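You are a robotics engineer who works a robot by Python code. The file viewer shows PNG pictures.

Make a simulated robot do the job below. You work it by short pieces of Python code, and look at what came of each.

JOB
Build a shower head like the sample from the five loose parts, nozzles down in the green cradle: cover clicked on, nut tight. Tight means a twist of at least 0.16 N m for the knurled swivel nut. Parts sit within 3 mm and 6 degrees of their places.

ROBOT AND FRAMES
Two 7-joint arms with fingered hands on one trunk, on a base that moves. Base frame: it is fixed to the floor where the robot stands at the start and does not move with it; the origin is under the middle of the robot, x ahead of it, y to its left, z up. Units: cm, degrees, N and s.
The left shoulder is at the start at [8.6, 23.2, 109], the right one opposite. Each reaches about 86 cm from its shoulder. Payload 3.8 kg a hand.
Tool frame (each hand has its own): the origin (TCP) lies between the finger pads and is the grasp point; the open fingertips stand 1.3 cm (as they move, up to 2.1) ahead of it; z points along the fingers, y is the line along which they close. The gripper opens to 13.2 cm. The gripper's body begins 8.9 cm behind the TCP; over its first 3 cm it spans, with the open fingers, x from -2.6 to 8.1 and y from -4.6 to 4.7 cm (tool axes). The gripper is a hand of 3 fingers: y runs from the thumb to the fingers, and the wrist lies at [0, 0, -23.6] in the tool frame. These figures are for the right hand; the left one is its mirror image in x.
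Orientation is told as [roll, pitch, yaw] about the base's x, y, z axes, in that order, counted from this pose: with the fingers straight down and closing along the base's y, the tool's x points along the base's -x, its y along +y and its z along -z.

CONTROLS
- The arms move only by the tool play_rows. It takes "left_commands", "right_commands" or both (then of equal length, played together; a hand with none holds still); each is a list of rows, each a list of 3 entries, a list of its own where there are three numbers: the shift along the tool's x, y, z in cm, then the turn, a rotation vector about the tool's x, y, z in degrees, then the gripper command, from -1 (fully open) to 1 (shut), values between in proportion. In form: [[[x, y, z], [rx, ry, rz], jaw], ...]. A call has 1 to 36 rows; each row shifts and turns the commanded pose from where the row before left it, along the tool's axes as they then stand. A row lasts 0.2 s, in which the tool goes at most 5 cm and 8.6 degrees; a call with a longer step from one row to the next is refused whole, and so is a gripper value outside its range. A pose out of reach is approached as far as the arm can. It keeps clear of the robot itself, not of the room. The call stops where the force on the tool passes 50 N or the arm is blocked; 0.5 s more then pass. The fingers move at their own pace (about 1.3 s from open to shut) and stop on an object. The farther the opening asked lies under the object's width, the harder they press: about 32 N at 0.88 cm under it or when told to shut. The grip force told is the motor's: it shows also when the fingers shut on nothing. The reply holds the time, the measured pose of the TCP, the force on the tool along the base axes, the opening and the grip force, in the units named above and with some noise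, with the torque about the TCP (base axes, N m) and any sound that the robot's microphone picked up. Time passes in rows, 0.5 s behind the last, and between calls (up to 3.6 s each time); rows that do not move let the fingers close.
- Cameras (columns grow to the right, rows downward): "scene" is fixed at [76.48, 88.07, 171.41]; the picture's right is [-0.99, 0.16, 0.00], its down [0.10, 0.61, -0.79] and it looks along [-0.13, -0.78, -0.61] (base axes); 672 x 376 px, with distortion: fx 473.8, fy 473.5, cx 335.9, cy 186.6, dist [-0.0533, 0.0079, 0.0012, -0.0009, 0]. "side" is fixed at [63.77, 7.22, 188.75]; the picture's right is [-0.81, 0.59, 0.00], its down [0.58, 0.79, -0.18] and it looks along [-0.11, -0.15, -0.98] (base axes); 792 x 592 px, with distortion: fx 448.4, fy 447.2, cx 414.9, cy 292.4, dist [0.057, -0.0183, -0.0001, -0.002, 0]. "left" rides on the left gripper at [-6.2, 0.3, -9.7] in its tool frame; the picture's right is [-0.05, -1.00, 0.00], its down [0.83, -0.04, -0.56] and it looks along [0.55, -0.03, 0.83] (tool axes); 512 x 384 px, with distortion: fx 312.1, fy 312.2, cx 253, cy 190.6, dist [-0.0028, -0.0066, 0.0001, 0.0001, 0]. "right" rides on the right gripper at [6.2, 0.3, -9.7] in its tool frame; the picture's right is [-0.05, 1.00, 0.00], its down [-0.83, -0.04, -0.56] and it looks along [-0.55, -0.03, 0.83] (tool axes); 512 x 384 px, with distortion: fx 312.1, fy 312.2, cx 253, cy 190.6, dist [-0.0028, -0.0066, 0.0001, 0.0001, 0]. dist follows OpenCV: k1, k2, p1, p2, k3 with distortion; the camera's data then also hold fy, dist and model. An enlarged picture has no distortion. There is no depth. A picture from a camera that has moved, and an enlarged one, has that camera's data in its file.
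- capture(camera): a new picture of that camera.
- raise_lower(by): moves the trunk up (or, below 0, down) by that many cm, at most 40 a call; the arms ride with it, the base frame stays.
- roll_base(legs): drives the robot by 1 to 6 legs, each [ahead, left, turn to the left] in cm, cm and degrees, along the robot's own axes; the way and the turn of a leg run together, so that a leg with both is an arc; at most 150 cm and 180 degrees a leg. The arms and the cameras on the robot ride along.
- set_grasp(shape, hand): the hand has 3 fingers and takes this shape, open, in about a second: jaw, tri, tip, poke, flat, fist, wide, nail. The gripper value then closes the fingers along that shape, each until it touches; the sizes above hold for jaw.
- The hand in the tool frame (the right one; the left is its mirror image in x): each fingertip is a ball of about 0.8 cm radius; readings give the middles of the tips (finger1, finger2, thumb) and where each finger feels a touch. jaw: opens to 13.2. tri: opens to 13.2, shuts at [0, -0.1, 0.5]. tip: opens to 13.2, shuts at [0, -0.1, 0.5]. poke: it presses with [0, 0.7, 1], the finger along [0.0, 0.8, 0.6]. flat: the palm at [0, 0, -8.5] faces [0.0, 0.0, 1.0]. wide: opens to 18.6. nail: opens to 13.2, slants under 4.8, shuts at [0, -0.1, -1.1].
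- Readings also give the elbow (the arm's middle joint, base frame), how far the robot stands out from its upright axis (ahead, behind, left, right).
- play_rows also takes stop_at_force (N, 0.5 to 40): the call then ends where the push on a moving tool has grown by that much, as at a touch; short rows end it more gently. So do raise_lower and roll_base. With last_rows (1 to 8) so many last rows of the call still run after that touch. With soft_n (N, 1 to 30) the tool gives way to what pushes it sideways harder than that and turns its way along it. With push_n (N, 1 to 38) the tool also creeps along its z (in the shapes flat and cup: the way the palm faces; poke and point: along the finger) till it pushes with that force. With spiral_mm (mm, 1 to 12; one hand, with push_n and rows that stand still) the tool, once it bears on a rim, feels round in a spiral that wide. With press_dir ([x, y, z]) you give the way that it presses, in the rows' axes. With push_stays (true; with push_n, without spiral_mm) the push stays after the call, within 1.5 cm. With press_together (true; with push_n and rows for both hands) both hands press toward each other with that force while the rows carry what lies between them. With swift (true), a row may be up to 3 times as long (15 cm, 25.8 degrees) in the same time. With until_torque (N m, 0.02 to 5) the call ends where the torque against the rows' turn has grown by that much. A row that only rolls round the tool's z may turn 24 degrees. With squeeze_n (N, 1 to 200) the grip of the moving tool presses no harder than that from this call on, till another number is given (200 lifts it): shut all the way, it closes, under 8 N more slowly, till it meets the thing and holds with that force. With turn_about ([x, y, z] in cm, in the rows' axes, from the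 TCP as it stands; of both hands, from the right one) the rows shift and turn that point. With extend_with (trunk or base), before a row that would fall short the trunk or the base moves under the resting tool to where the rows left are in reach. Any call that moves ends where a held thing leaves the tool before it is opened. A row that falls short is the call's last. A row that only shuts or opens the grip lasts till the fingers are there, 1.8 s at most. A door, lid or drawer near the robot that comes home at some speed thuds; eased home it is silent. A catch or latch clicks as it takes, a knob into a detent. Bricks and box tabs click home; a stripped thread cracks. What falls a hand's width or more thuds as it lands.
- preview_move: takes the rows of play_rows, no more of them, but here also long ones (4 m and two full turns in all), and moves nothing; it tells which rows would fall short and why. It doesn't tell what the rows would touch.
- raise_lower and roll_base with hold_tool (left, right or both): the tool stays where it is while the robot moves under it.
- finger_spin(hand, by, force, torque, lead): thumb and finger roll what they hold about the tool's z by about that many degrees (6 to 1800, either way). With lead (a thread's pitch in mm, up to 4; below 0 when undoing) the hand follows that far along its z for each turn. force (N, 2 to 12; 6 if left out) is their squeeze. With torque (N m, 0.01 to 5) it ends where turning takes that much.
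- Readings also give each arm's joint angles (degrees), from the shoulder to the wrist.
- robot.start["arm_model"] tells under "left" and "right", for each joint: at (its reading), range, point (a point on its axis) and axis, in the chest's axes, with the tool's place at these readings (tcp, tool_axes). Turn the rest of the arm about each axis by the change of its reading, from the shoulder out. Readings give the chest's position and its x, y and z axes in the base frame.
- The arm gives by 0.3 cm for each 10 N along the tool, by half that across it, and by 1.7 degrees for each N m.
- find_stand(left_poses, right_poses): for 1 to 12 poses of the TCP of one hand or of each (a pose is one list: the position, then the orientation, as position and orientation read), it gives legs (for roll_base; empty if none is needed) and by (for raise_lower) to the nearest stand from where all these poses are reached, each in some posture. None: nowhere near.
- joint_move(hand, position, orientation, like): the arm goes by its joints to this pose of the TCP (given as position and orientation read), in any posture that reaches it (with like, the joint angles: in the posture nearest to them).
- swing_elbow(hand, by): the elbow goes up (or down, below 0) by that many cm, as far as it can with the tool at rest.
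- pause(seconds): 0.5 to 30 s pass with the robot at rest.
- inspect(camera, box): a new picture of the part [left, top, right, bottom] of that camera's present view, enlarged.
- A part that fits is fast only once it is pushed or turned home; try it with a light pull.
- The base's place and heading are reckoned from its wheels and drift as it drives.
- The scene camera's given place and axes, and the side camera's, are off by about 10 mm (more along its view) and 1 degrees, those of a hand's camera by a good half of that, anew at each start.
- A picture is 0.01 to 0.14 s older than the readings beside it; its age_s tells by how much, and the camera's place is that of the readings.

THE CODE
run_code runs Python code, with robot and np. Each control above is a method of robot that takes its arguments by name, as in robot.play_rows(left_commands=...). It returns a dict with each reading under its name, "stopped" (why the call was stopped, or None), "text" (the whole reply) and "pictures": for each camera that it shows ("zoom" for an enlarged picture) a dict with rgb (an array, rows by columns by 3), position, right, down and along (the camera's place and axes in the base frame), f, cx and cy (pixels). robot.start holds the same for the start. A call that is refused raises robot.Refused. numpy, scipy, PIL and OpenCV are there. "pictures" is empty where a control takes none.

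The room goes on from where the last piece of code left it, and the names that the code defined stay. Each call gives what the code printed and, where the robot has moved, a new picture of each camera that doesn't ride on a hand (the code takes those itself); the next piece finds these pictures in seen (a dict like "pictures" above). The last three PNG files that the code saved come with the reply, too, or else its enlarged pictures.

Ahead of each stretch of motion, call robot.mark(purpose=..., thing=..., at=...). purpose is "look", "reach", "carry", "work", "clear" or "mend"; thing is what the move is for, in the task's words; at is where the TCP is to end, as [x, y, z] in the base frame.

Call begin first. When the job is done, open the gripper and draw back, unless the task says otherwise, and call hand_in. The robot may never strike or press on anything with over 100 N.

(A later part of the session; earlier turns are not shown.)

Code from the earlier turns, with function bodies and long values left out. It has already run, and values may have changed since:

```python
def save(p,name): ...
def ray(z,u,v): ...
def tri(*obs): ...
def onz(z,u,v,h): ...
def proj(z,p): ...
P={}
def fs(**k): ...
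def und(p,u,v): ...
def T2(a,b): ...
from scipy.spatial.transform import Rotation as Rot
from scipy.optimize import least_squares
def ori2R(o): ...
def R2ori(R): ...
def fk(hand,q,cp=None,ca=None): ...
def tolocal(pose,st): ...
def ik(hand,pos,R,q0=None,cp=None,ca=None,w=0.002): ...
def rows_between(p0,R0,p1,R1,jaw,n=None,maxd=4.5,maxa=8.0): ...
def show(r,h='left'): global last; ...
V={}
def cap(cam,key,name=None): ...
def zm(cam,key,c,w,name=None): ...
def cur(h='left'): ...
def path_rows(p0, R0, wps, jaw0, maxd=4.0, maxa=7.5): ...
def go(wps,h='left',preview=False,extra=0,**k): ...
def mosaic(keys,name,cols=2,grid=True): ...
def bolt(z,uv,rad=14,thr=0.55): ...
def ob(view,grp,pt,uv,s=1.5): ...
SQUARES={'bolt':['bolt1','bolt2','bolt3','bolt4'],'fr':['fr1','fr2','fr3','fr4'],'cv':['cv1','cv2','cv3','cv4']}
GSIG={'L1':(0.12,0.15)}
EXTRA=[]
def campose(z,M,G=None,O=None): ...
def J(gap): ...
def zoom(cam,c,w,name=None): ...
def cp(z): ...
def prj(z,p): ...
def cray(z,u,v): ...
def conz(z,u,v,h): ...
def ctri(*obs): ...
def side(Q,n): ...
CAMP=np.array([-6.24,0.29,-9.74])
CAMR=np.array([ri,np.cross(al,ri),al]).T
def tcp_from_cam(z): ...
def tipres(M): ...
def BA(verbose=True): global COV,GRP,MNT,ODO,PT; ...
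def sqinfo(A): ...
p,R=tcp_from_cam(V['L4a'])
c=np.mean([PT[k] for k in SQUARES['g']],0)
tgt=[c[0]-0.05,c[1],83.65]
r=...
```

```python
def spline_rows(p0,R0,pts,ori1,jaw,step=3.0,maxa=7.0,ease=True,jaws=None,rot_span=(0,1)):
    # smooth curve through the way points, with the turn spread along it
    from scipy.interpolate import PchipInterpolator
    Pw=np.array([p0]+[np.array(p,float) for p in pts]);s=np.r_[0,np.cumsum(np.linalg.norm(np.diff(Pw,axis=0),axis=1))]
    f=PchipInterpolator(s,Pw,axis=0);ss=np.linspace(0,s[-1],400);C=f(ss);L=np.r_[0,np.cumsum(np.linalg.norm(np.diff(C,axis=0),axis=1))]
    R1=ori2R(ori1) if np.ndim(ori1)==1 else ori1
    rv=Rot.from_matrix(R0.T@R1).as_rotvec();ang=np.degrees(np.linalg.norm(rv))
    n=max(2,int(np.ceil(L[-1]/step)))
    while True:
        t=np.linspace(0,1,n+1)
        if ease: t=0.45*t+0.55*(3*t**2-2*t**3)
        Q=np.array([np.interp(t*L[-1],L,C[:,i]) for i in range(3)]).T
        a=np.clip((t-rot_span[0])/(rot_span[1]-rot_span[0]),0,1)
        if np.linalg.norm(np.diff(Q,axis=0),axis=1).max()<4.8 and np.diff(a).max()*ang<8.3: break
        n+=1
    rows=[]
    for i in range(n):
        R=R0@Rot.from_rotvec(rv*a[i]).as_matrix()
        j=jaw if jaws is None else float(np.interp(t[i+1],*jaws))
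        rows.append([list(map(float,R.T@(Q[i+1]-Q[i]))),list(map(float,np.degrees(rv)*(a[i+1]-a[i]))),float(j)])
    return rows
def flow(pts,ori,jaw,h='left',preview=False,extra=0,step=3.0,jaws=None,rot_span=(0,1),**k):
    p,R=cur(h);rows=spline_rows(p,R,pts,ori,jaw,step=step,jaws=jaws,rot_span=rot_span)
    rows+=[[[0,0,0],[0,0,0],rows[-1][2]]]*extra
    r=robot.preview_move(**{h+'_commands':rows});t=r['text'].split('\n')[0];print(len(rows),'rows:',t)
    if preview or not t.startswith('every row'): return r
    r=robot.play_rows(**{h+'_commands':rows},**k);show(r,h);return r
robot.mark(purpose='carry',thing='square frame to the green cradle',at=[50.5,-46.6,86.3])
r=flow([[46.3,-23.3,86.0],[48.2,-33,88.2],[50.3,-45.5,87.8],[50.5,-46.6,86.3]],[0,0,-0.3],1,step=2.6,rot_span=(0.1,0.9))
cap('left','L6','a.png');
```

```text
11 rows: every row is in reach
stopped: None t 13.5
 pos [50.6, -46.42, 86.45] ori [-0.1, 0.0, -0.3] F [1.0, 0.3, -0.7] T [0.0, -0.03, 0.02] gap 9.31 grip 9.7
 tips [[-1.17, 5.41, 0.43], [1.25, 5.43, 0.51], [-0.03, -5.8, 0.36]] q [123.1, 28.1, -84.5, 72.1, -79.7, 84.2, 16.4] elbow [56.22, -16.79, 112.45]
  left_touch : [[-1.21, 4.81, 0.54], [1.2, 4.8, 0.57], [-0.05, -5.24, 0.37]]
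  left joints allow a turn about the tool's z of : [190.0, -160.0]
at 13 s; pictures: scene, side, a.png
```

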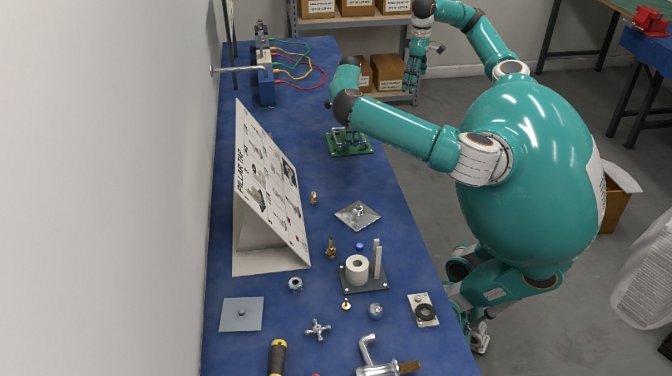

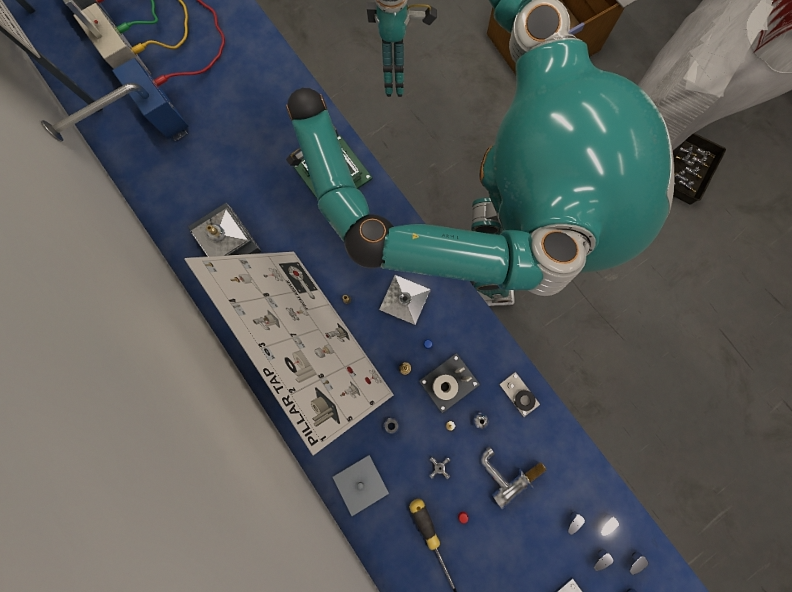

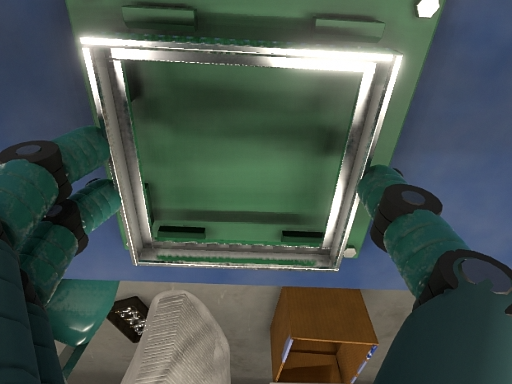

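```python
zm('left','L6a',(135,48),130);zm('left','L6b',(378,48),130);zm('left','L6c',(165,235),110);zm('left','L6d',(320,238),110)
mosaic(['L6a','L6b','L6c','L6d'],'a.png')
zm('scene','sc6',(349,140),70,'b.png')
zm('right','R6cradle',(400,192),200,'c.png')
for k,n in zip(['L6b','L6d'],['bolt4','bolt1']): print(k,prj(V[k],PT[n]))
```

```text
L6b [450.36  15.43]
L6d [389.   259.68]
at 13 s; pictures: a.png, b.png, c.png
```

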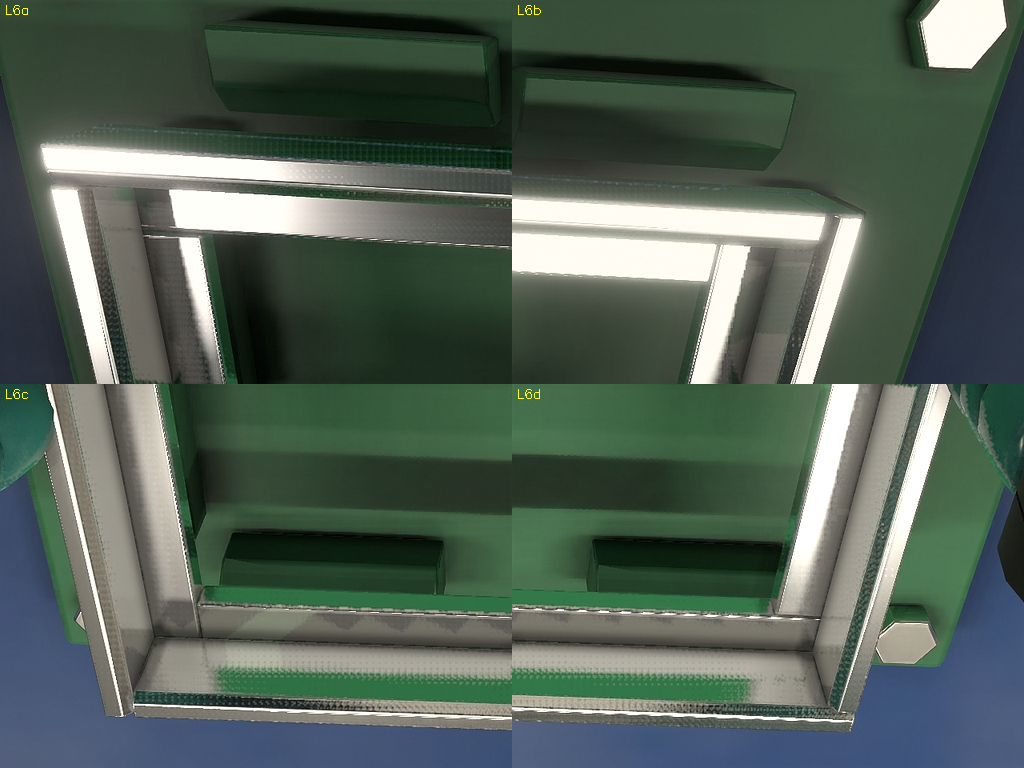

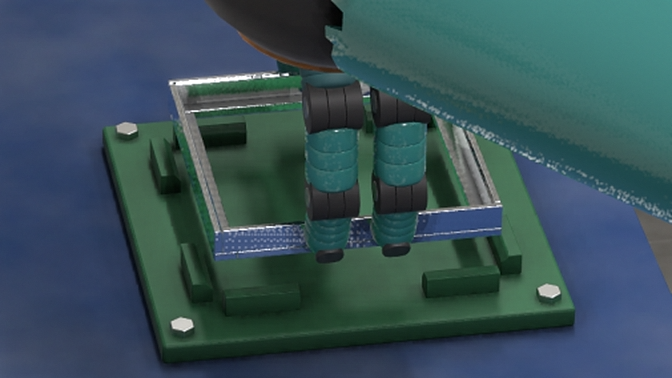

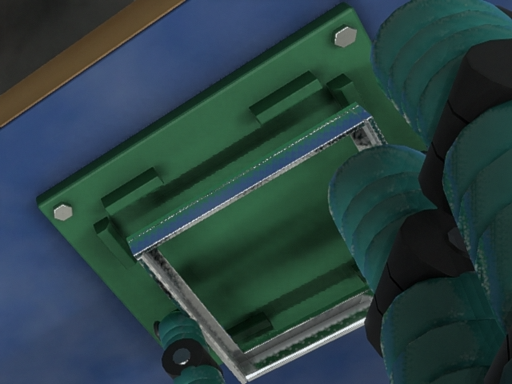

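```python
ob('L6b','L6','bolt4',(451,27),2.0);ob('L6d','L6','bolt1',(393,259),1.5)
for k,n,uv,p in [('L6a','h1',(41,143),[55.5,-41.6,86.2]),('L6b','h2',(351,217),[55.5,-51.5,86.2]),('L6d','h3',(339,347),[45.6,-51.5,86.2]),('L6c','h4',(106,332),[45.6,-41.6,86.2])]:
    P[n]=np.array(p)
for k,uv in {'bolt2':(345,36),'bolt1':(62,212)}.items(): ob('R6cradle','R6',k,uv,1.0)
BA()
def fit_square(obs,s,x0,free_tilt=True):
    # obs: (view, corner index, (u,v)); corners at (+,+),(+,-),(-,-),(-,+)
    C=np.array([[1,1,0],[1,-1,0],[-1,-1,0],[-1,1,0]])*s/2
    def f(x):
        R=Rot.from_euler('xyz',x[3:],degrees=True).as_matrix()
        return np.r_[np.concatenate([prj(V[k],x[:3]+R@C[i])-uv for k,i,uv in obs]),x[3:5]*(0.01 if free_tilt else 100)]
    r=least_squares(f,x0);return r.x,r.fun
for k in ['L6a','L6b','L6c','L6d','L6']: V[k]['grp']='L6'
x,e=fit_square([('L6a',0,(41,143)),('L6b',1,(351,217)),('L6d',2,(339,347)),('L6c',3,(106,332))],9.9,[50.5,-46.5,86.2,0,0,0]);print('held',x,e)
print('tcp',*tcp_from_cam(V['L6a'])[:1],R2ori(tcp_from_cam(V['L6a'])[1]),GRP['L6'])
for h in [82.6,82.75,82.9]:
    print(h,[conz(V[k],*uv,h)[:2] for k,uv in [('L6a',(228,110)),('L6a',(493,126)),('L6b',(258,168)),('L6c',(231,150)),('L6c',(443,157)),('L6d',(82,155))]])
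print('guide top/bottom',ctri((V['sc_cradle'],227,281),(V['si_cradle'],369,488)),ctri((V['sc_cradle'],300,275),(V['si_cradle'],431,449)))
```

```text
left [ 0.63 -0.11 -0.41 -0.3   0.16  0.05] +- [0.06 0.06 0.1  0.13 0.14 0.15]
right [-0.01 -0.05  0.7   0.1  -0.06  0.51] +- [0.16 0.17 0.11 0.2  0.2  0.18]
scene [-0.3  -0.23  0.7  -0.39 -0.31 -0.07] +- [0.45 0.35 0.48 0.13 0.19 0.23]
side [-0.27 -0.8   0.04 -0.15 -0.05 -0.34] +- [0.45 0.42 0.32 0.22 0.24 0.22]
odo [-0.01  0.12 -0.53] cost 52.1016719322998
L1 [-0.04 -0.01  0.04  0.01  0.02  0.07]
L2 [-0.04  0.1   0.03  0.04  0.02  0.12]
L3 [-0.04 -0.09 -0.02 -0.04  0.03 -0.07]
L4 [ 0.09 -0.   -0.04  0.01 -0.04 -0.04]
L6 [ 0.02  0.01  0.03 -0.01  0.   -0.  ]
R0 [-0.    0.01  0.    0.02  0.   -0.  ]
R1 [-0.02 -0.03 -0.01 -0.03  0.03 -0.02]
R6 [ 0.02  0.02  0.    0.02 -0.02  0.01]
res ('si_frame', 'side', 'fr3') [-3.18 -2.73]
res ('si3', 'side', 'g1') [5.15 0.82]
res ('sc3', 'scene', 'g4') [5.44 1.03]
res ('L3g1', 'L3', 'g1') [3.19 0.63]
cvtop [55.06 -9.59 85.42] +- [0.1  0.08 0.13]
knob [87.48 18.28 83.65] +- [0.2  0.2  0.23]
mat1 [82.34 14.28 82.6 ] +- [0.18 0.18 0.22]
mat2 [83.47 23.39 82.55] +- [0.2  0.2  0.23]
mat4 [91.53 13.17 82.66] +- [0.2  0.19 0.24]
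nuttop [74.62 12.09 83.81] +- [0.16 0.16 0.21]
stemtop [ 66.2  -17.77  85.81] +- [0.1  0.1  0.13]
bolt centre [ 50.39 -46.85  83.03] side 12.81 yaw -0.43
fr centre [ 52.94 -27.97  83.28] side 9.952 yaw 22.65
cv centre [55.06 -9.57 82.92] side 9.305 yaw 30.63
g centre [ 46.25 -22.75  83.32] side 9.9 yaw 13.66
held [ 50.6  -46.53  86.03   0.04   0.1   -0.31] [ 0.36  0.8   0.56 -0.9  -0.85  0.17 -0.36 -0.07  0.    0.  ]
tcp [ 50.61 -46.38  86.36] [-0.01  0.09 -0.27] [ 0.02  0.01  0.03 -0.01  0.   -0.  ]
82.6 [array([ 55.44, -41.89]), array([ 55.42, -44.57]), array([ 55.38, -51.96]), array([ 45.19, -41.94]), array([ 45.2 , -44.57]), array([ 45.17, -49.07])]
82.75 [array([ 55.46, -41.95]), array([ 55.44, -44.6 ]), array([ 55.4, -51.9]), array([ 45.32, -41.99]), array([ 45.33, -44.59]), array([ 45.3 , -49.04])]
82.9 [array([ 55.48, -42.  ]), array([ 55.46, -44.62]), array([ 55.42, -51.85]), array([ 45.45, -42.04]), array([ 45.46, -44.61]), array([ 45.43, -49.02])]
guide top/bottom (array([ 55.22, -41.12,  82.82]), array([0.03, 0.03])) (array([ 52.66, -41.01,  82.86]), array([0.01, 0.01]))
at 13 s; pictures: none, as the robot has not moved
```

```python
def pose_now(key=None):
    z=cap('left',key or 'tmp');return tcp_from_cam(z)
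def nudge(d,jaw,yaw=0,n=2,h='left',extra=0,rv=None,**k):
    p,R=cur(h);R1=Rot.from_euler('z',yaw,degrees=True).as_matrix()@R
    if rv is not None: R1=Rot.from_rotvec(np.radians(rv)).as_matrix()@R1
    rows=rows_between(p,R,p+np.array(d,float),R1,jaw,n=n)+[[[0,0,0],[0,0,0],jaw]]*extra
    r=robot.play_rows(**{h+'_commands':rows},**k);show(r,h);return r
p6=tcp_from_cam(V['L6a'])[0];goal=p6+np.array([-0.21,-0.33,0])
robot.mark(purpose='carry',thing='square frame into the green cradle',at=[goal[0],goal[1],84.3])
r=nudge([-0.21,-0.33,-1.0],1,yaw=-0.1,n=2)
p,R=pose_now('L7');print(p,R2ori(R),'err',goal-p)
save(V['L7'],'a.png')
```

```text
stopped: None t 14.1
 pos [50.5, -46.62, 85.22] ori [0.0, 0.0, -0.3] F [-0.4, 1.2, -0.5] T [-0.03, -0.03, -0.01] gap 9.31 grip 9.7
 tips [[-1.17, 5.41, 0.43], [1.25, 5.43, 0.51], [-0.03, -5.8, 0.36]] q [122.3, 27.1, -84.9, 71.4, -80.4, 83.4, 16.4] elbow [56.03, -17.41, 111.89]
  left_touch : [[-1.23, 4.8, 0.51], [1.2, 4.71, 0.54], [-0.04, -5.19, 0.38]]
  left joints allow a turn about the tool's z of : [190.0, -160.0]
[ 50.35 -46.54  85.38] [-0.14  0.15 -0.27] err [ 0.05 -0.17  0.98]
at 14 s; pictures: scene, side, a.png
```

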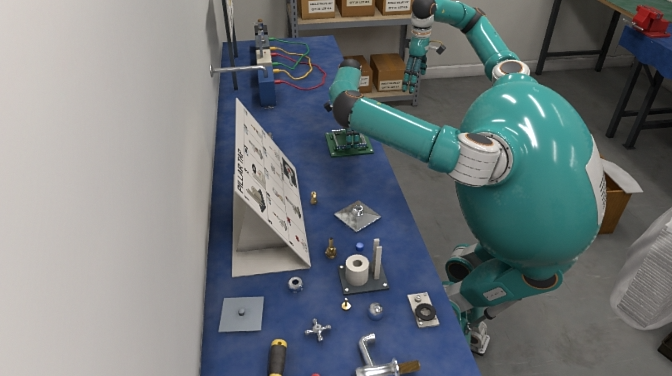

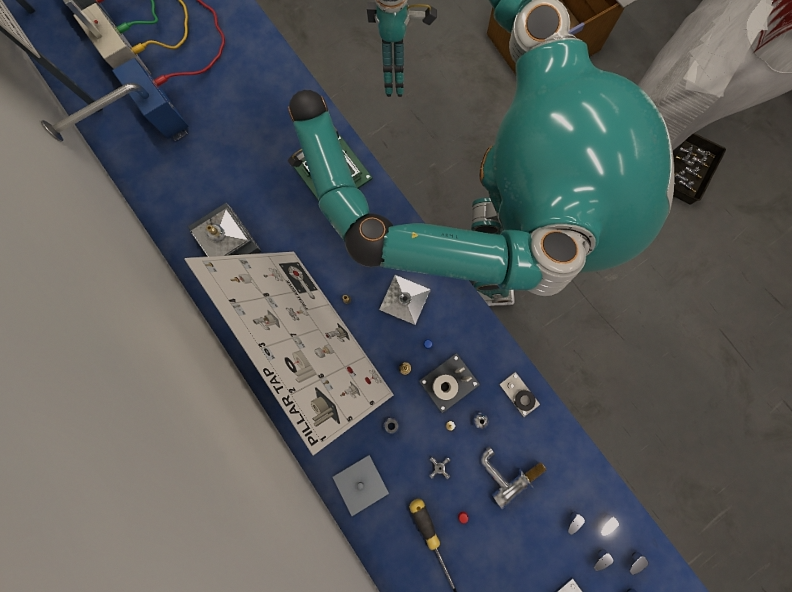

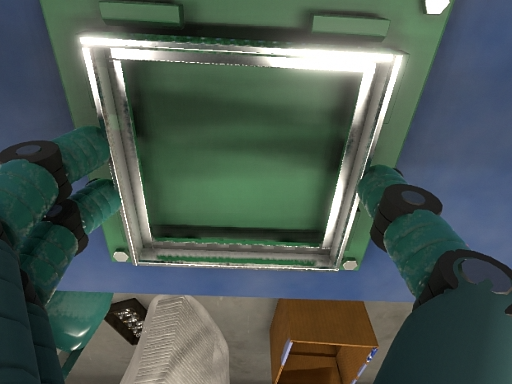

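```python
zm('left','L7a',(140,32),110);zm('left','L7b',(400,32),110);zm('left','L7c',(135,250),85);zm('left','L7d',(340,258),85)
mosaic(['L7a','L7b','L7c','L7d'],'a.png')
for k,n in zip(['L7b','L7c','L7d'],['bolt4','bolt2','bolt1']): print(k,prj(V[k],PT[n]),V[k]['position'])
```

```text
L7b [441.1   -3.41] [ 56.62 -46.26  95.1 ]
L7c [191.72 216.38] [ 56.62 -46.26  95.1 ]
L7d [325.84 217.29] [ 56.62 -46.26  95.1 ]
at 14 s; pictures: a.png
```

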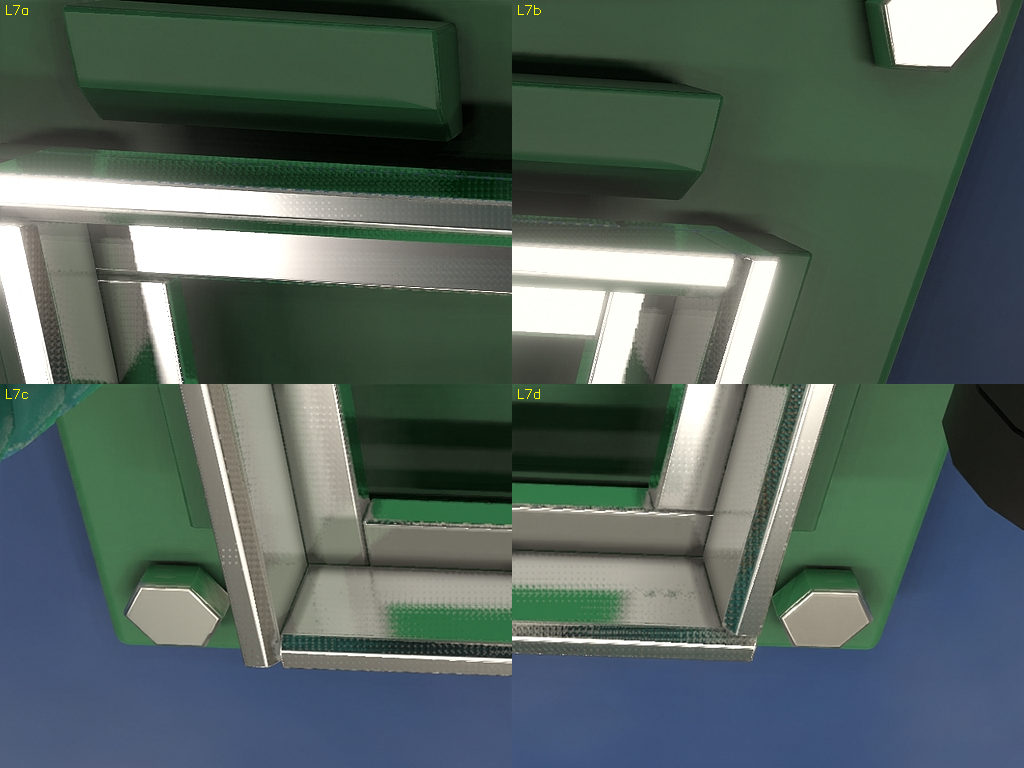

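```python
def locate(grp,obs,sp=0.12,sa=0.15,views=()):
    # obs: (view, 3D point, (u,v), sigma)
    for k in list(views)+[o[0] for o in obs]: V[k]['grp']=grp
    def f(g):
        GRP[grp]=g
        return np.r_[np.concatenate([(prj(V[k],p)-uv)/s for k,p,uv,s in obs]),g[:3]/sp,g[3:]/sa]
    r=least_squares(f,np.zeros(6));GRP[grp]=r.x;print(grp,r.x,'res',r.fun[:-6]);return r.x
def tcp_true(z):
    o,Rc=cp(z);Mm=MNT['left'];Rn=Rc@Rot.from_rotvec(np.radians(Mm[3:])).as_matrix().T;on=o-Rn@Mm[:3]
    Rt=Rn@CAMR.T;return on-Rt@CAMP,Rt
locate('L7',[('L7c',PT['bolt2'],(173,232),1.5),('L7d',PT['bolt1'],(314,235),1.5),('L7b',PT['bolt4'],(428,18),2.5)],views=['L7a'])
p6,R6=tcp_true(V['L6a']);inh=R6.T@(x[:3]-p6);print('in hand',inh)
p7,R7=tcp_true(V['L7a']);print(p7,R2ori(R7),'frame centre',p7+R7@inh)
```

```text
L7 [ 0.1  -0.12 -0.12 -0.01 -0.05  0.14] res [ 0.91  0.35 -1.02  0.2   0.26 -0.91]
in hand [ 0.03 -0.16  0.36]
[ 50.46 -46.66  85.26] [-0.15  0.1  -0.13] frame centre [ 50.43 -46.82  84.9 ]
at 14 s; pictures: none, as the robot has not moved
```

```python
r=nudge([-0.02,-0.02,-1.25],1,yaw=-0.15,n=6,stop_at_force=4)
p,R=pose_now('L8');print(p,R2ori(R));save(V['L8'],'a.png')
zm('scene','sc8',(349,140),70,'b.png');
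```

```text
stopped: stopped in row 6 (left hand): the force on the tool changed by as much as was asked; the commanded pose now lies on the row's line, as far along as the tool got t 15.8
 pos [50.38, -46.65, 84.64] ori [0.0, 0.0, -0.3] F [2.1, -0.9, 1.5] T [0.04, 0.04, -0.07] gap 9.24 grip 10.4
 tips [[-1.17, 5.41, 0.43], [1.25, 5.43, 0.51], [-0.03, -5.8, 0.36]] q [121.8, 26.8, -85.2, 71.2, -80.8, 82.9, 16.4] elbow [55.84, -17.52, 111.61]
  left_touch : [[-1.13, 4.8, 0.55], [1.17, 4.73, 0.49], [0.04, -5.21, 0.44]]
  left joints allow a turn about the tool's z of : [190.0, -160.0]
  stopped in row 6 (left hand) : the force on the tool changed by as much as was asked; the commanded pose now lies on the row's line, as far along as the tool got
[ 50.4  -46.74  84.65] [-0.05  0.19 -0.4 ]
at 16 s; pictures: scene, side, a.png, b.png
```

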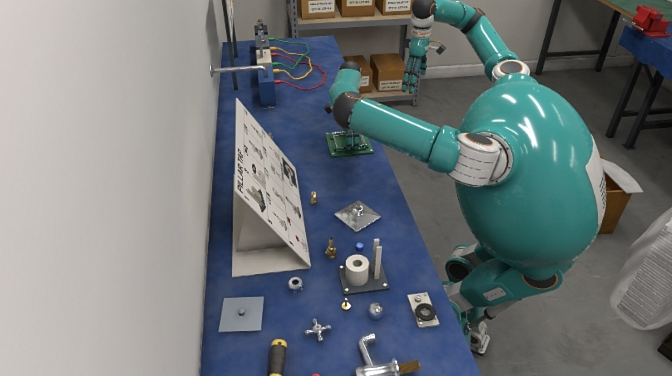

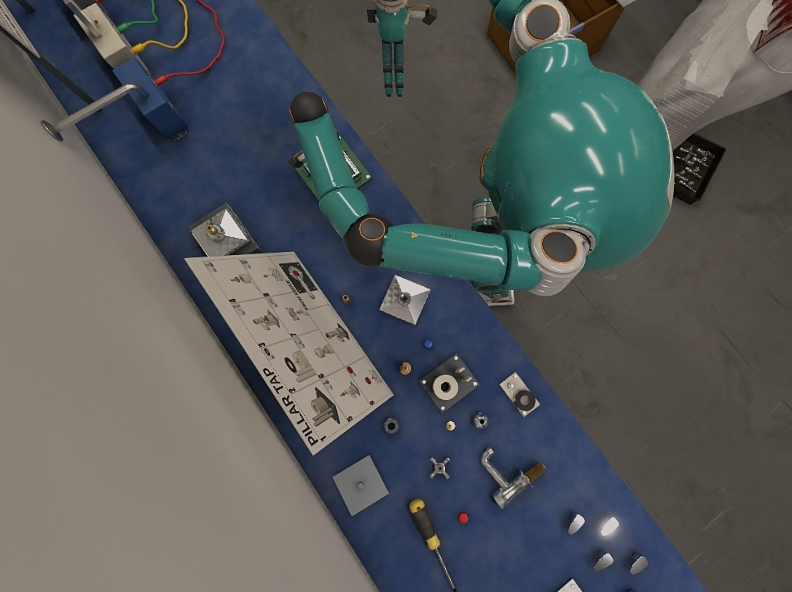

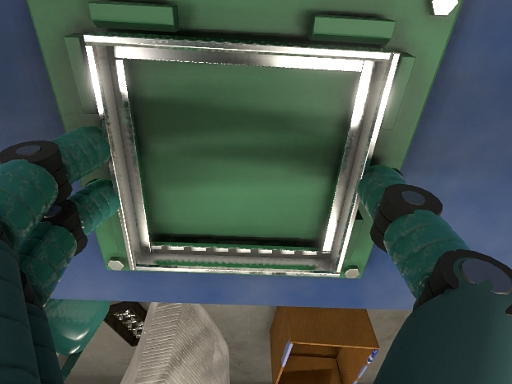

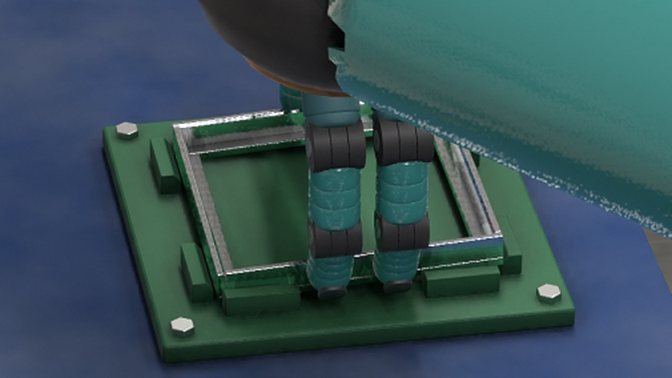

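```python
zm('left','L8a',(105,40),85);zm('left','L8b',(400,40),110);zm('left','L8c',(130,258),85);zm('left','L8d',(345,262),85)
mosaic(['L8a','L8b','L8c','L8d'],'a.png')
zm('right','R8cradle',(375,180),130,'b.png');
```

```text
at 16 s; pictures: a.png, b.png
```

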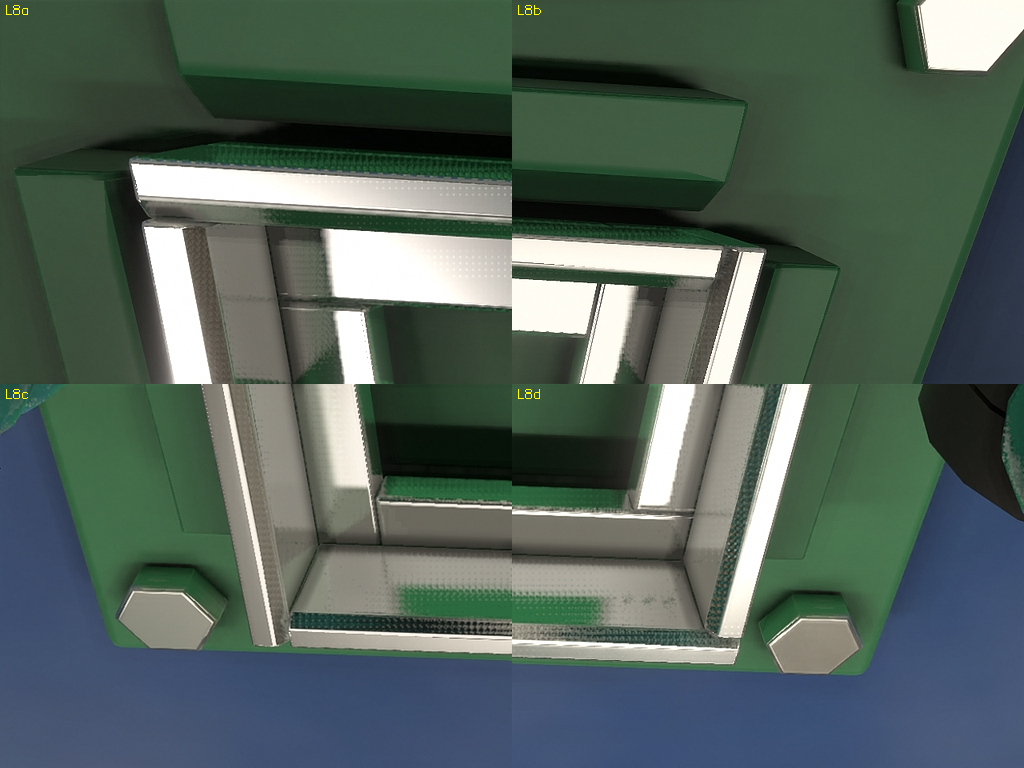

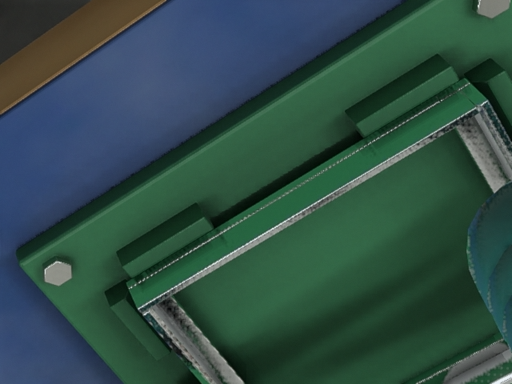

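```python
locate('L8',[('L8c',PT['bolt2'],(166,235),1.5),('L8d',PT['bolt1'],(303,260),1.5),('L8b',PT['bolt4'],(460,20),4)],views=['L8a'])
x8,e=fit_square([('L8a',0,(130,158)),('L8b',1,(255,248)),('L8d',2,(224,279)),('L8c',3,(254,262))],9.9,[50.5,-46.5,84.2,0,0,0]);print('held',x8,e)
R=Rot.from_euler('xyz',x8[3:],degrees=True).as_matrix()
for sx in(1,-1): print('bottom edge',x8[:3]+R@np.array([sx*4.95,0,-1.2]))
print(tcp_true(V['L8a'])[0])
for h in [82.6,82.75,82.9]: print(h,conz(V['L8a'],213,117,h),conz(V['L8b'],188,210,h))
```

```text
L8 [ 0.04 -0.01 -0.02 -0.02 -0.05  0.08] res [ 0.98  0.37 -1.32  0.36  0.66 -1.59]
held [ 50.44 -46.91  84.31   0.13   3.38  -0.44] [-0.02 -0.   -0.07  0.14  0.26 -0.07 -0.15 -0.08  0.    0.03]
bottom edge [ 55.31 -46.94  82.82]
bottom edge [ 45.43 -46.87  83.4 ]
[ 50.44 -46.75  84.63]
82.6 [ 55.44 -41.84  82.6 ] [ 55.36 -51.93  82.6 ]
82.75 [ 55.46 -41.91  82.75] [ 55.38 -51.87  82.75]
82.9 [ 55.48 -41.98  82.9 ] [ 55.4  -51.81  82.9 ]
at 16 s; pictures: none, as the robot has not moved
```

```python
r=nudge([0.08,0.02,-0.55],1,yaw=-0.15,n=4,stop_at_force=6)
p,R=pose_now('L9');print(p,R2ori(R));save(V['L9'],'a.png')
zm('scene','sc9',(349,140),70,'b.png');
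```

```text
stopped: None t 16.7
 pos [50.51, -46.6, 84.4] ori [-0.1, 0.1, -0.4] F [-0.2, 1.0, 6.3] T [0.03, -0.06, -0.05] gap 9.24 grip 9.9
 tips [[-1.17, 5.41, 0.43], [1.25, 5.43, 0.51], [-0.03, -5.8, 0.36]] q [121.4, 26.9, -85.3, 71.5, -81.0, 82.5, 16.4] elbow [56.33, -17.47, 111.19]
  left_touch : [[-1.25, 4.73, 0.51], [1.26, 4.88, 0.44], [-0.05, -5.2, 0.31]]
  left joints allow a turn about the tool's z of : [180.0, -160.0]
[ 50.47 -46.62  84.28] [-0.02  0.12 -0.38]
at 17 s; pictures: scene, side, a.png, b.png
```

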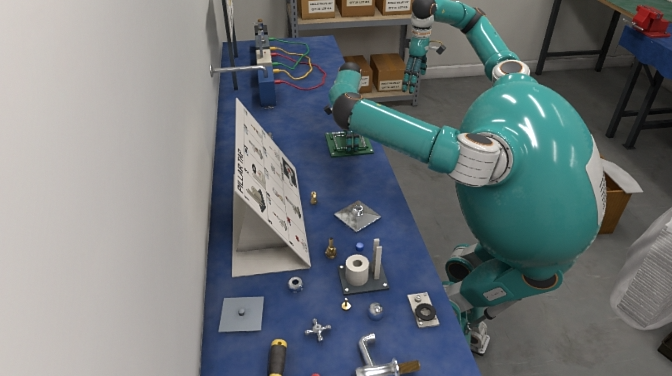

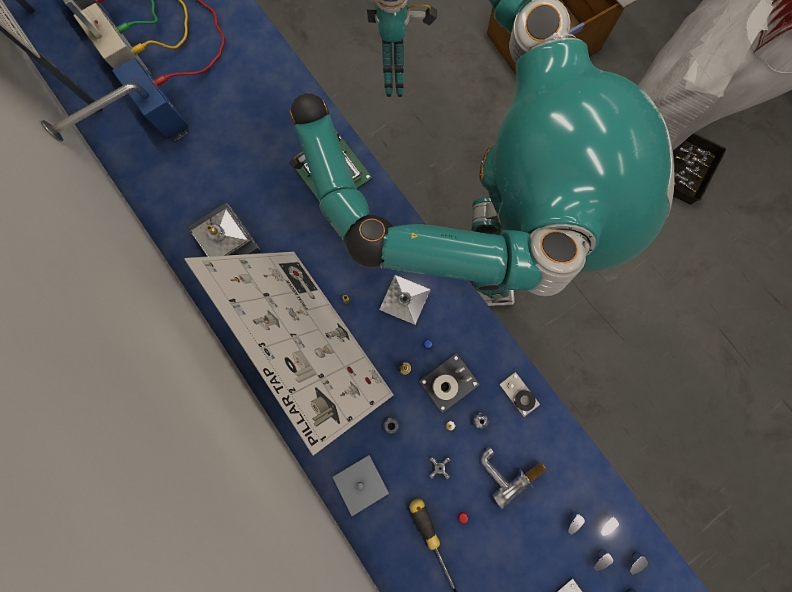

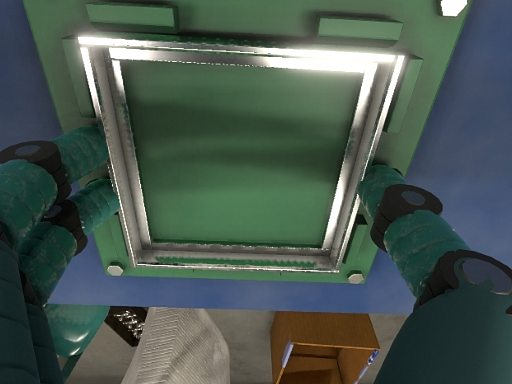

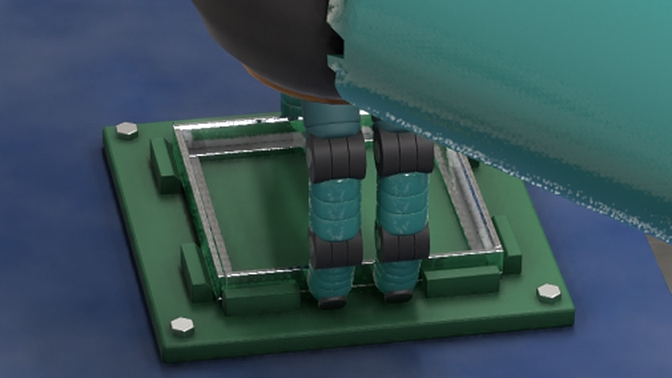

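```python
robot.mark(purpose='clear',thing='square frame in the cradle',at=[50.5,-46.6,87])
p,R=cur()
rows=[[[0,0,0],[0,0,0],J(11.6)],[[0,0,-0.3],[0,0,0],J(11.6)],[[0,0,-1.0],[0,0,0],J(11.6)],[[0,0,-1.7],[0,0,0],J(11.6)]]
r=robot.play_rows(left_commands=rows);show(r)
cap('left','L10','a.png')
zm('left','L10a',(160,45),110);zm('left','L10b',(372,45),130);zm('left','L10c',(150,205),85);zm('left','L10d',(330,210),85)
mosaic(['L10a','L10b','L10c','L10d'],'b.png')
r=flow([[53,-38,95.5],[60,-10,99],[66,10,99],[78,19,95.5],[87.4,18.6,89]],[0,0,83],J(4),step=3.6,jaws=([0,0.1,0.6,1],[J(11.6),J(11.6),J(4),J(4)]),rot_span=(0.05,0.8),preview=True)
```

```text
stopped: None t 19.8
 pos [50.22, -46.51, 87.01] ori [0.0, 0.1, -0.3] F [0.6, 0.4, -0.2] T [-0.03, -0.02, 0.02] gap 11.41 grip 0.1
 tips [[-1.23, 6.68, 0.46], [1.2, 6.55, 0.55], [0.03, -6.66, 0.42]] q [123.6, 27.8, -84.0, 71.7, -79.5, 84.9, 16.5] elbow [56.32, -17.11, 112.47]
  left joints allow a turn about the tool's z of : [180.0, -160.0]
26 rows: every row is in reach
at 20 s; pictures: scene, side, a.png, b.png
```

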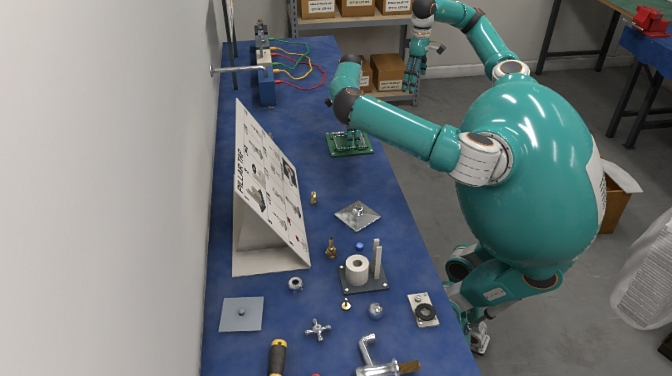

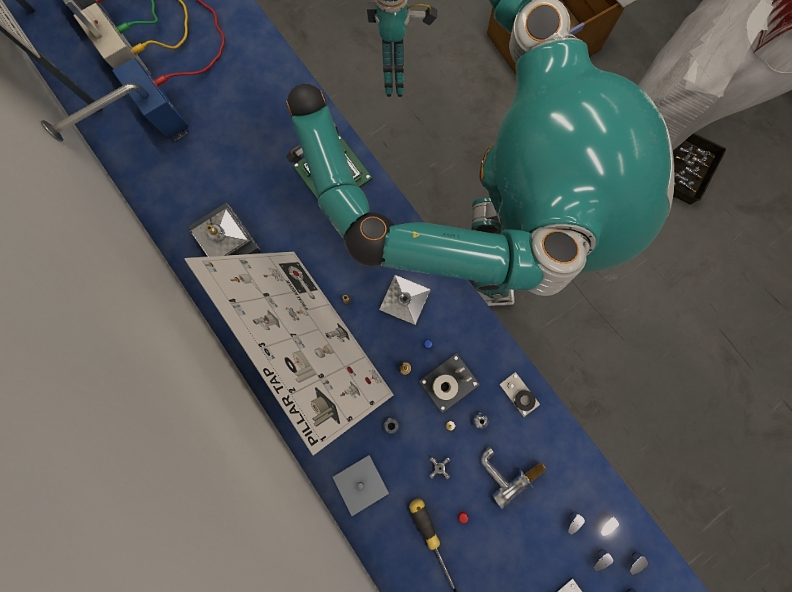

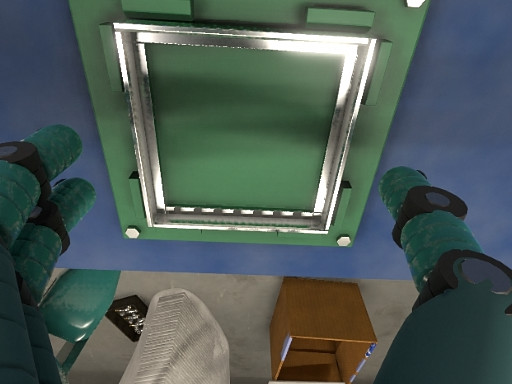

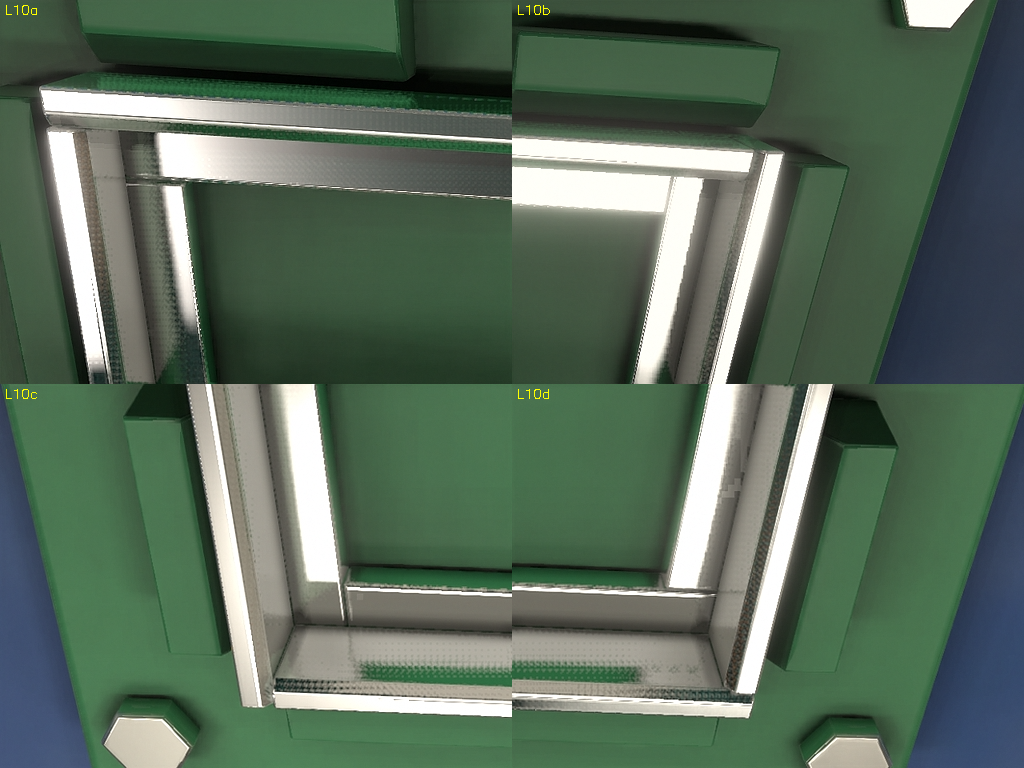

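```python
locate('L10',[('L10c',PT['bolt2'],(149,362),2),('L10d',PT['bolt1'],(334,378),2.5),('L10',PT['bolt4'],und(V['L10'],416,0.5),1.5)],views=['L10a','L10b'])
xf,e=fit_square([('L10a',0,(40,87)),('L10b',1,(272,153)),('L10d',2,(239,334)),('L10c',3,(243,323))],9.9,[50.5,-46.5,84.0,0,0,0]);print('frame',xf,e)
for h in [82.95,83.05,83.15]:
    a,b=conz(V['L10c'],292,241,h),conz(V['L10d'],199,249,h);print(h,a,b,np.linalg.norm(a-b))
robot.mark(purpose='reach',thing='nozzle mat (by its knob)',at=[87.4,18.6,89])
r=flow([[53,-38,95.5],[60,-10,99],[66,10,99],[78,19,95.5],[87.4,18.6,89]],[0,0,83],J(4),step=3.6,jaws=([0,0.1,0.6,1],[J(11.6),J(11.6),J(4),J(4)]),rot_span=(0.05,0.8))
cap('left','M1','a.png');
```

```text
L10 [ 0.07  0.    0.   -0.08  0.02  0.04] res [ 0.49 -0.25 -0.38  0.94 -0.57 -1.61]
frame [ 50.47 -46.81  84.1    0.11   0.22  -0.43] [ 0.26  0.56  0.45 -0.72 -0.45  0.08 -0.26 -0.05  0.    0.  ]
82.95 [ 45.58 -41.98  82.95] [ 45.54 -51.56  82.95] 9.58205264915153
83.05 [ 45.66 -42.01  83.05] [ 45.62 -51.53  83.05] 9.51456233893671
83.15 [ 45.74 -42.05  83.15] [ 45.7  -51.49  83.15] 9.447072028721868
26 rows: every row is in reach
stopped: None t 25.5
 pos [87.83, 18.22, 89.17] ori [0.0, 0.0, 82.8] F [0.4, -0.3, 0.2] T [-0.01, -0.01, 0.0] gap 4.01 grip 0.0
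 tips [[-1.15, 2.79, 0.44], [1.21, 2.9, 0.65], [0.0, -2.97, 0.35]] q [108.6, 101.7, -98.1, 55.4, -67.5, 83.5, 5.0] elbow [58.33, 22.17, 114.96]
  left joints allow a turn about the tool's z of : [170.0, -160.0]
at 25 s; pictures: scene, side, a.png
```

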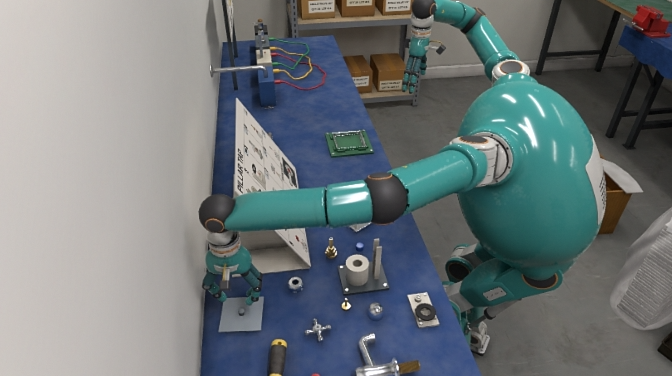

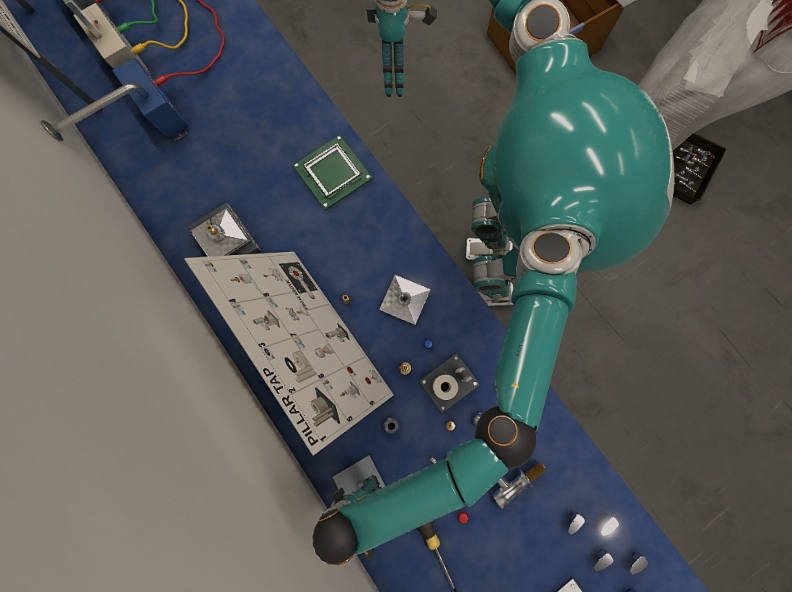

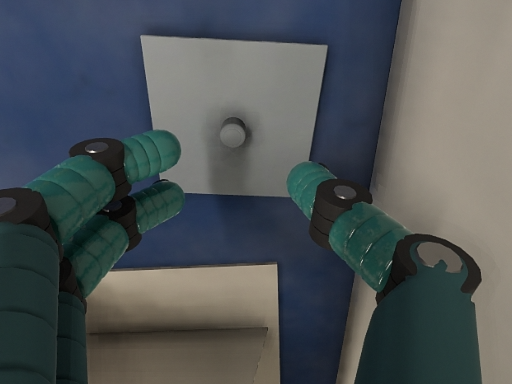

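```python
zm('left','M1mat',(234,116),230,'a.png')
zm('left','M1knob',(234,132),85,'b.png')
zm('scene','scM1',(241,295),100,'c.png')
print([conz(V['M1'],*uv,82.1) for uv in [(400,2),(370,190),(337,378)]])
for k in ['mat1','mat2','mat4','knob']: print(k,prj(V['M1mat'],PT[k]))
```

```text
[array([95.76, 23.43, 82.1 ]), array([95.81, 12.67, 82.1 ]), array([ 95.6 , -12.81,  82.1 ])]
mat1 [ 98.69 348.71]
mat2 [52.3  -8.81]
mat4 [417.59 362.16]
knob [259.93 221.07]
at 25 s; pictures: a.png, b.png, c.png
```

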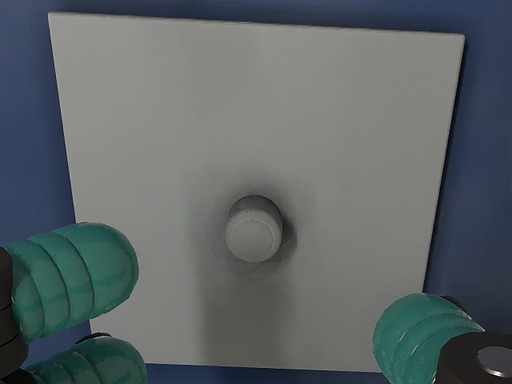

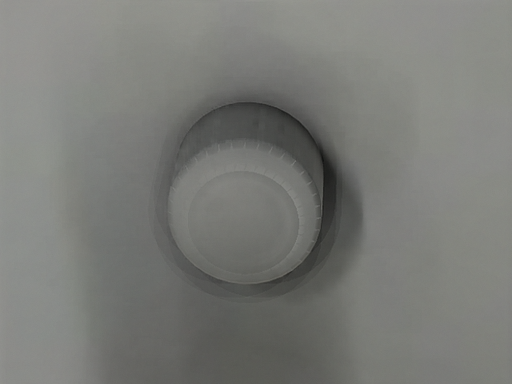

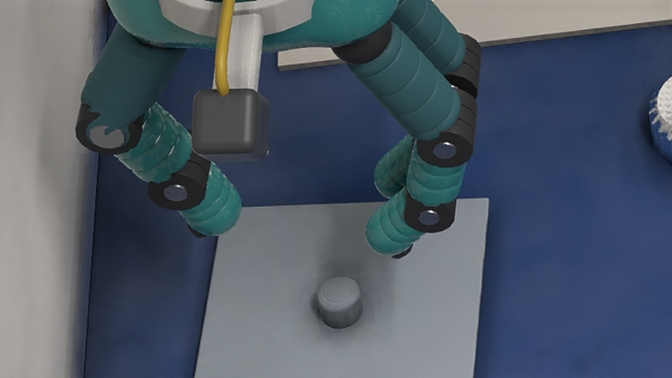

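```python
P['mat3']=np.array([92.5,22.3,82.6]);SQUARES['mat']=['mat1','mat2','mat3','mat4']
ob('M1mat','M1','mat2',(48,13),1.2);ob('M1mat','M1','mat3',(464,35),1.2);ob('M1knob','M1','knob',(243,222),2)
ob('sc_nut','scene','mat3',(37,369),2);ob('scM1','scene','mat1',(488,198),2);ob('scM1','scene','knob',(339,292),2)
EXTRA.append(lambda Q:(np.mean([Q[k][:2] for k in SQUARES['mat']],0)-Q['knob'][:2])/0.03)
ob('L7c','L7','bolt2',(173,232));ob('L7d','L7','bolt1',(314,235));ob('L7b','L7','bolt4',(428,18),2.5)
ob('L8c','L8','bolt2',(166,235));ob('L8d','L8','bolt1',(303,260))
ob('L10c','L10','bolt2',(149,362),2);ob('L10d','L10','bolt1',(334,378),2.5)
for g in ['L1','L2','L3','L4','L6','L7','L8','L10','M1','R0','R1','R6']: GSIG[g]=(0.08,0.12)
BA()
hm=PT['mat1'][2]
print('edge pts',conz(V['M1mat'],143,364,hm),conz(V['M1mat'],378,371,hm),PT['mat1'],PT['mat4'])
kc=PT['knob']
print('knob base edge',conz(V['M1knob'],248,102,hm)-kc,'top flat',conz(V['M1knob'],188,222,kc[2])-kc,'side',conz(V['M1knob'],167,212,kc[2]-0.2)-kc,conz(V['M1knob'],321,212,kc[2]-0.2)-kc)
for h in [0.15,0.2,0.25,0.3]: print(h,conz(V['M1knob'],246,141,kc[2]-h)-kc)
print(tcp_true(V['M1knob'])[0])
```

```text
left [ 0.64 -0.09 -0.39 -0.3   0.17  0.13] +- [0.06 0.06 0.1  0.13 0.12 0.11]
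right [ 0.06 -0.02  0.71  0.14 -0.07  0.56] +- [0.16 0.17 0.12 0.21 0.21 0.17]
scene [-0.25 -0.15  1.5  -0.34 -0.27 -0.07] +- [0.43 0.3  0.32 0.12 0.18 0.21]
side [-0.18 -0.51  0.6   0.03 -0.07 -0.3 ] +- [0.44 0.35 0.21 0.18 0.23 0.21]
odo [ 0.08  0.03 -0.58] cost 52.55098622597874
L1 [-0.01 -0.    0.01 -0.    0.01  0.04]
L10 [ 0.01  0.04  0.04 -0.03  0.01 -0.06]
L2 [-0.09  0.09  0.01  0.03  0.01  0.14]
L3 [-0.07 -0.13 -0.02 -0.07  0.08 -0.13]
L4 [ 0.11 -0.06 -0.02  0.03 -0.08 -0.09]
L6 [-0.02  0.05  0.07 -0.01  0.02 -0.01]
L7 [ 0.06 -0.07 -0.07  0.02 -0.02  0.11]
L8 [-0.02  0.03  0.01  0.03  0.    0.01]
M1 [ 0.03  0.04  0.    0.01 -0.    0.01]
R0 [ 0.    0.01 -0.    0.04  0.01 -0.01]
R1 [-0.03 -0.03 -0.01 -0.03  0.03 -0.03]
R6 [ 0.03  0.02 -0.    0.01 -0.02  0.01]
res ('si3', 'side', 'g1') [4.73 1.05]
res ('sc3', 'scene', 'g4') [5.08 1.12]
res ('L3g1', 'L3', 'g1') [3.12 0.83]
cvtop [55.06 -9.72 85.52] +- [0.06 0.06 0.12]
knob [87.31 17.9  83.78] +- [0.09 0.1  0.14]
nuttop [74.53 11.79 83.9 ] +- [0.09 0.1  0.17]
stemtop [ 66.12 -17.87  85.9 ] +- [0.08 0.08 0.12]
bolt centre [ 50.36 -46.81  83.12] side 12.761 yaw -0.52
fr centre [ 52.92 -28.    83.38] side 9.907 yaw 22.59
cv centre [55.07 -9.7  83.05] side 9.255 yaw 30.53
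g centre [ 46.3  -22.82  83.41] side 9.85 yaw 13.54
mat centre [87.32 17.91 82.66] side 9.143 yaw -6.94
edge pts [83.57 13.71 82.66] [90.41 12.95 82.66] [82.22 13.93 82.66] [91.31 12.82 82.66]
knob base edge [ 0.06  0.69 -1.12] top flat [-0.49  0.03  0.  ] side [-0.7   0.05 -0.2 ] [ 0.69 -0.05 -0.2 ]
0.15 [ 0.09  0.69 -0.15]
0.2 [ 0.09  0.68 -0.2 ]
0.25 [ 0.09  0.66 -0.25]
0.3 [ 0.08  0.64 -0.3 ]
[87.74 18.34 89.33]
at 25 s; pictures: none, as the robot has not moved
```

```python
pn=0.5*(tcp_true(V['M1knob'])[0]+cur()[0]);kc=PT['knob'];yt=ori2R([0,0,83])[:,1]
tg=np.r_[(kc-0.25*yt)[:2],84.9]
robot.mark(purpose='reach',thing='nozzle mat (by its knob)',at=[tg[0],tg[1],84.0])
r=nudge(tg-pn,J(2.6),yaw=0.2,n=4)
cap('left','M2','a.png');zm('left','M2knob',(240,170),140,'b.png');zm('scene','scM2',(241,305),70,'c.png');print(tg,tcp_from_cam(V['M2'])[0])
```

```text
stopped: None t 26.7
 pos [87.62, 18.0, 84.59] ori [-0.1, 0.0, 82.8] F [-0.2, 0.2, -0.2] T [-0.04, -0.01, 0.01] gap 2.49 grip 0.1
 tips [[-1.27, 2.17, 0.59], [1.21, 1.99, 0.48], [-0.02, -2.16, 0.48]] q [102.5, 100.6, -99.5, 57.8, -63.9, 76.0, 5.5] elbow [58.8, 21.82, 114.03]
  left joints allow a turn about the tool's z of : [170.0, -160.0]
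[87.56 17.87 84.9 ] [87.52 17.92 84.58]
at 27 s; pictures: scene, side, a.png, b.png, c.png
```

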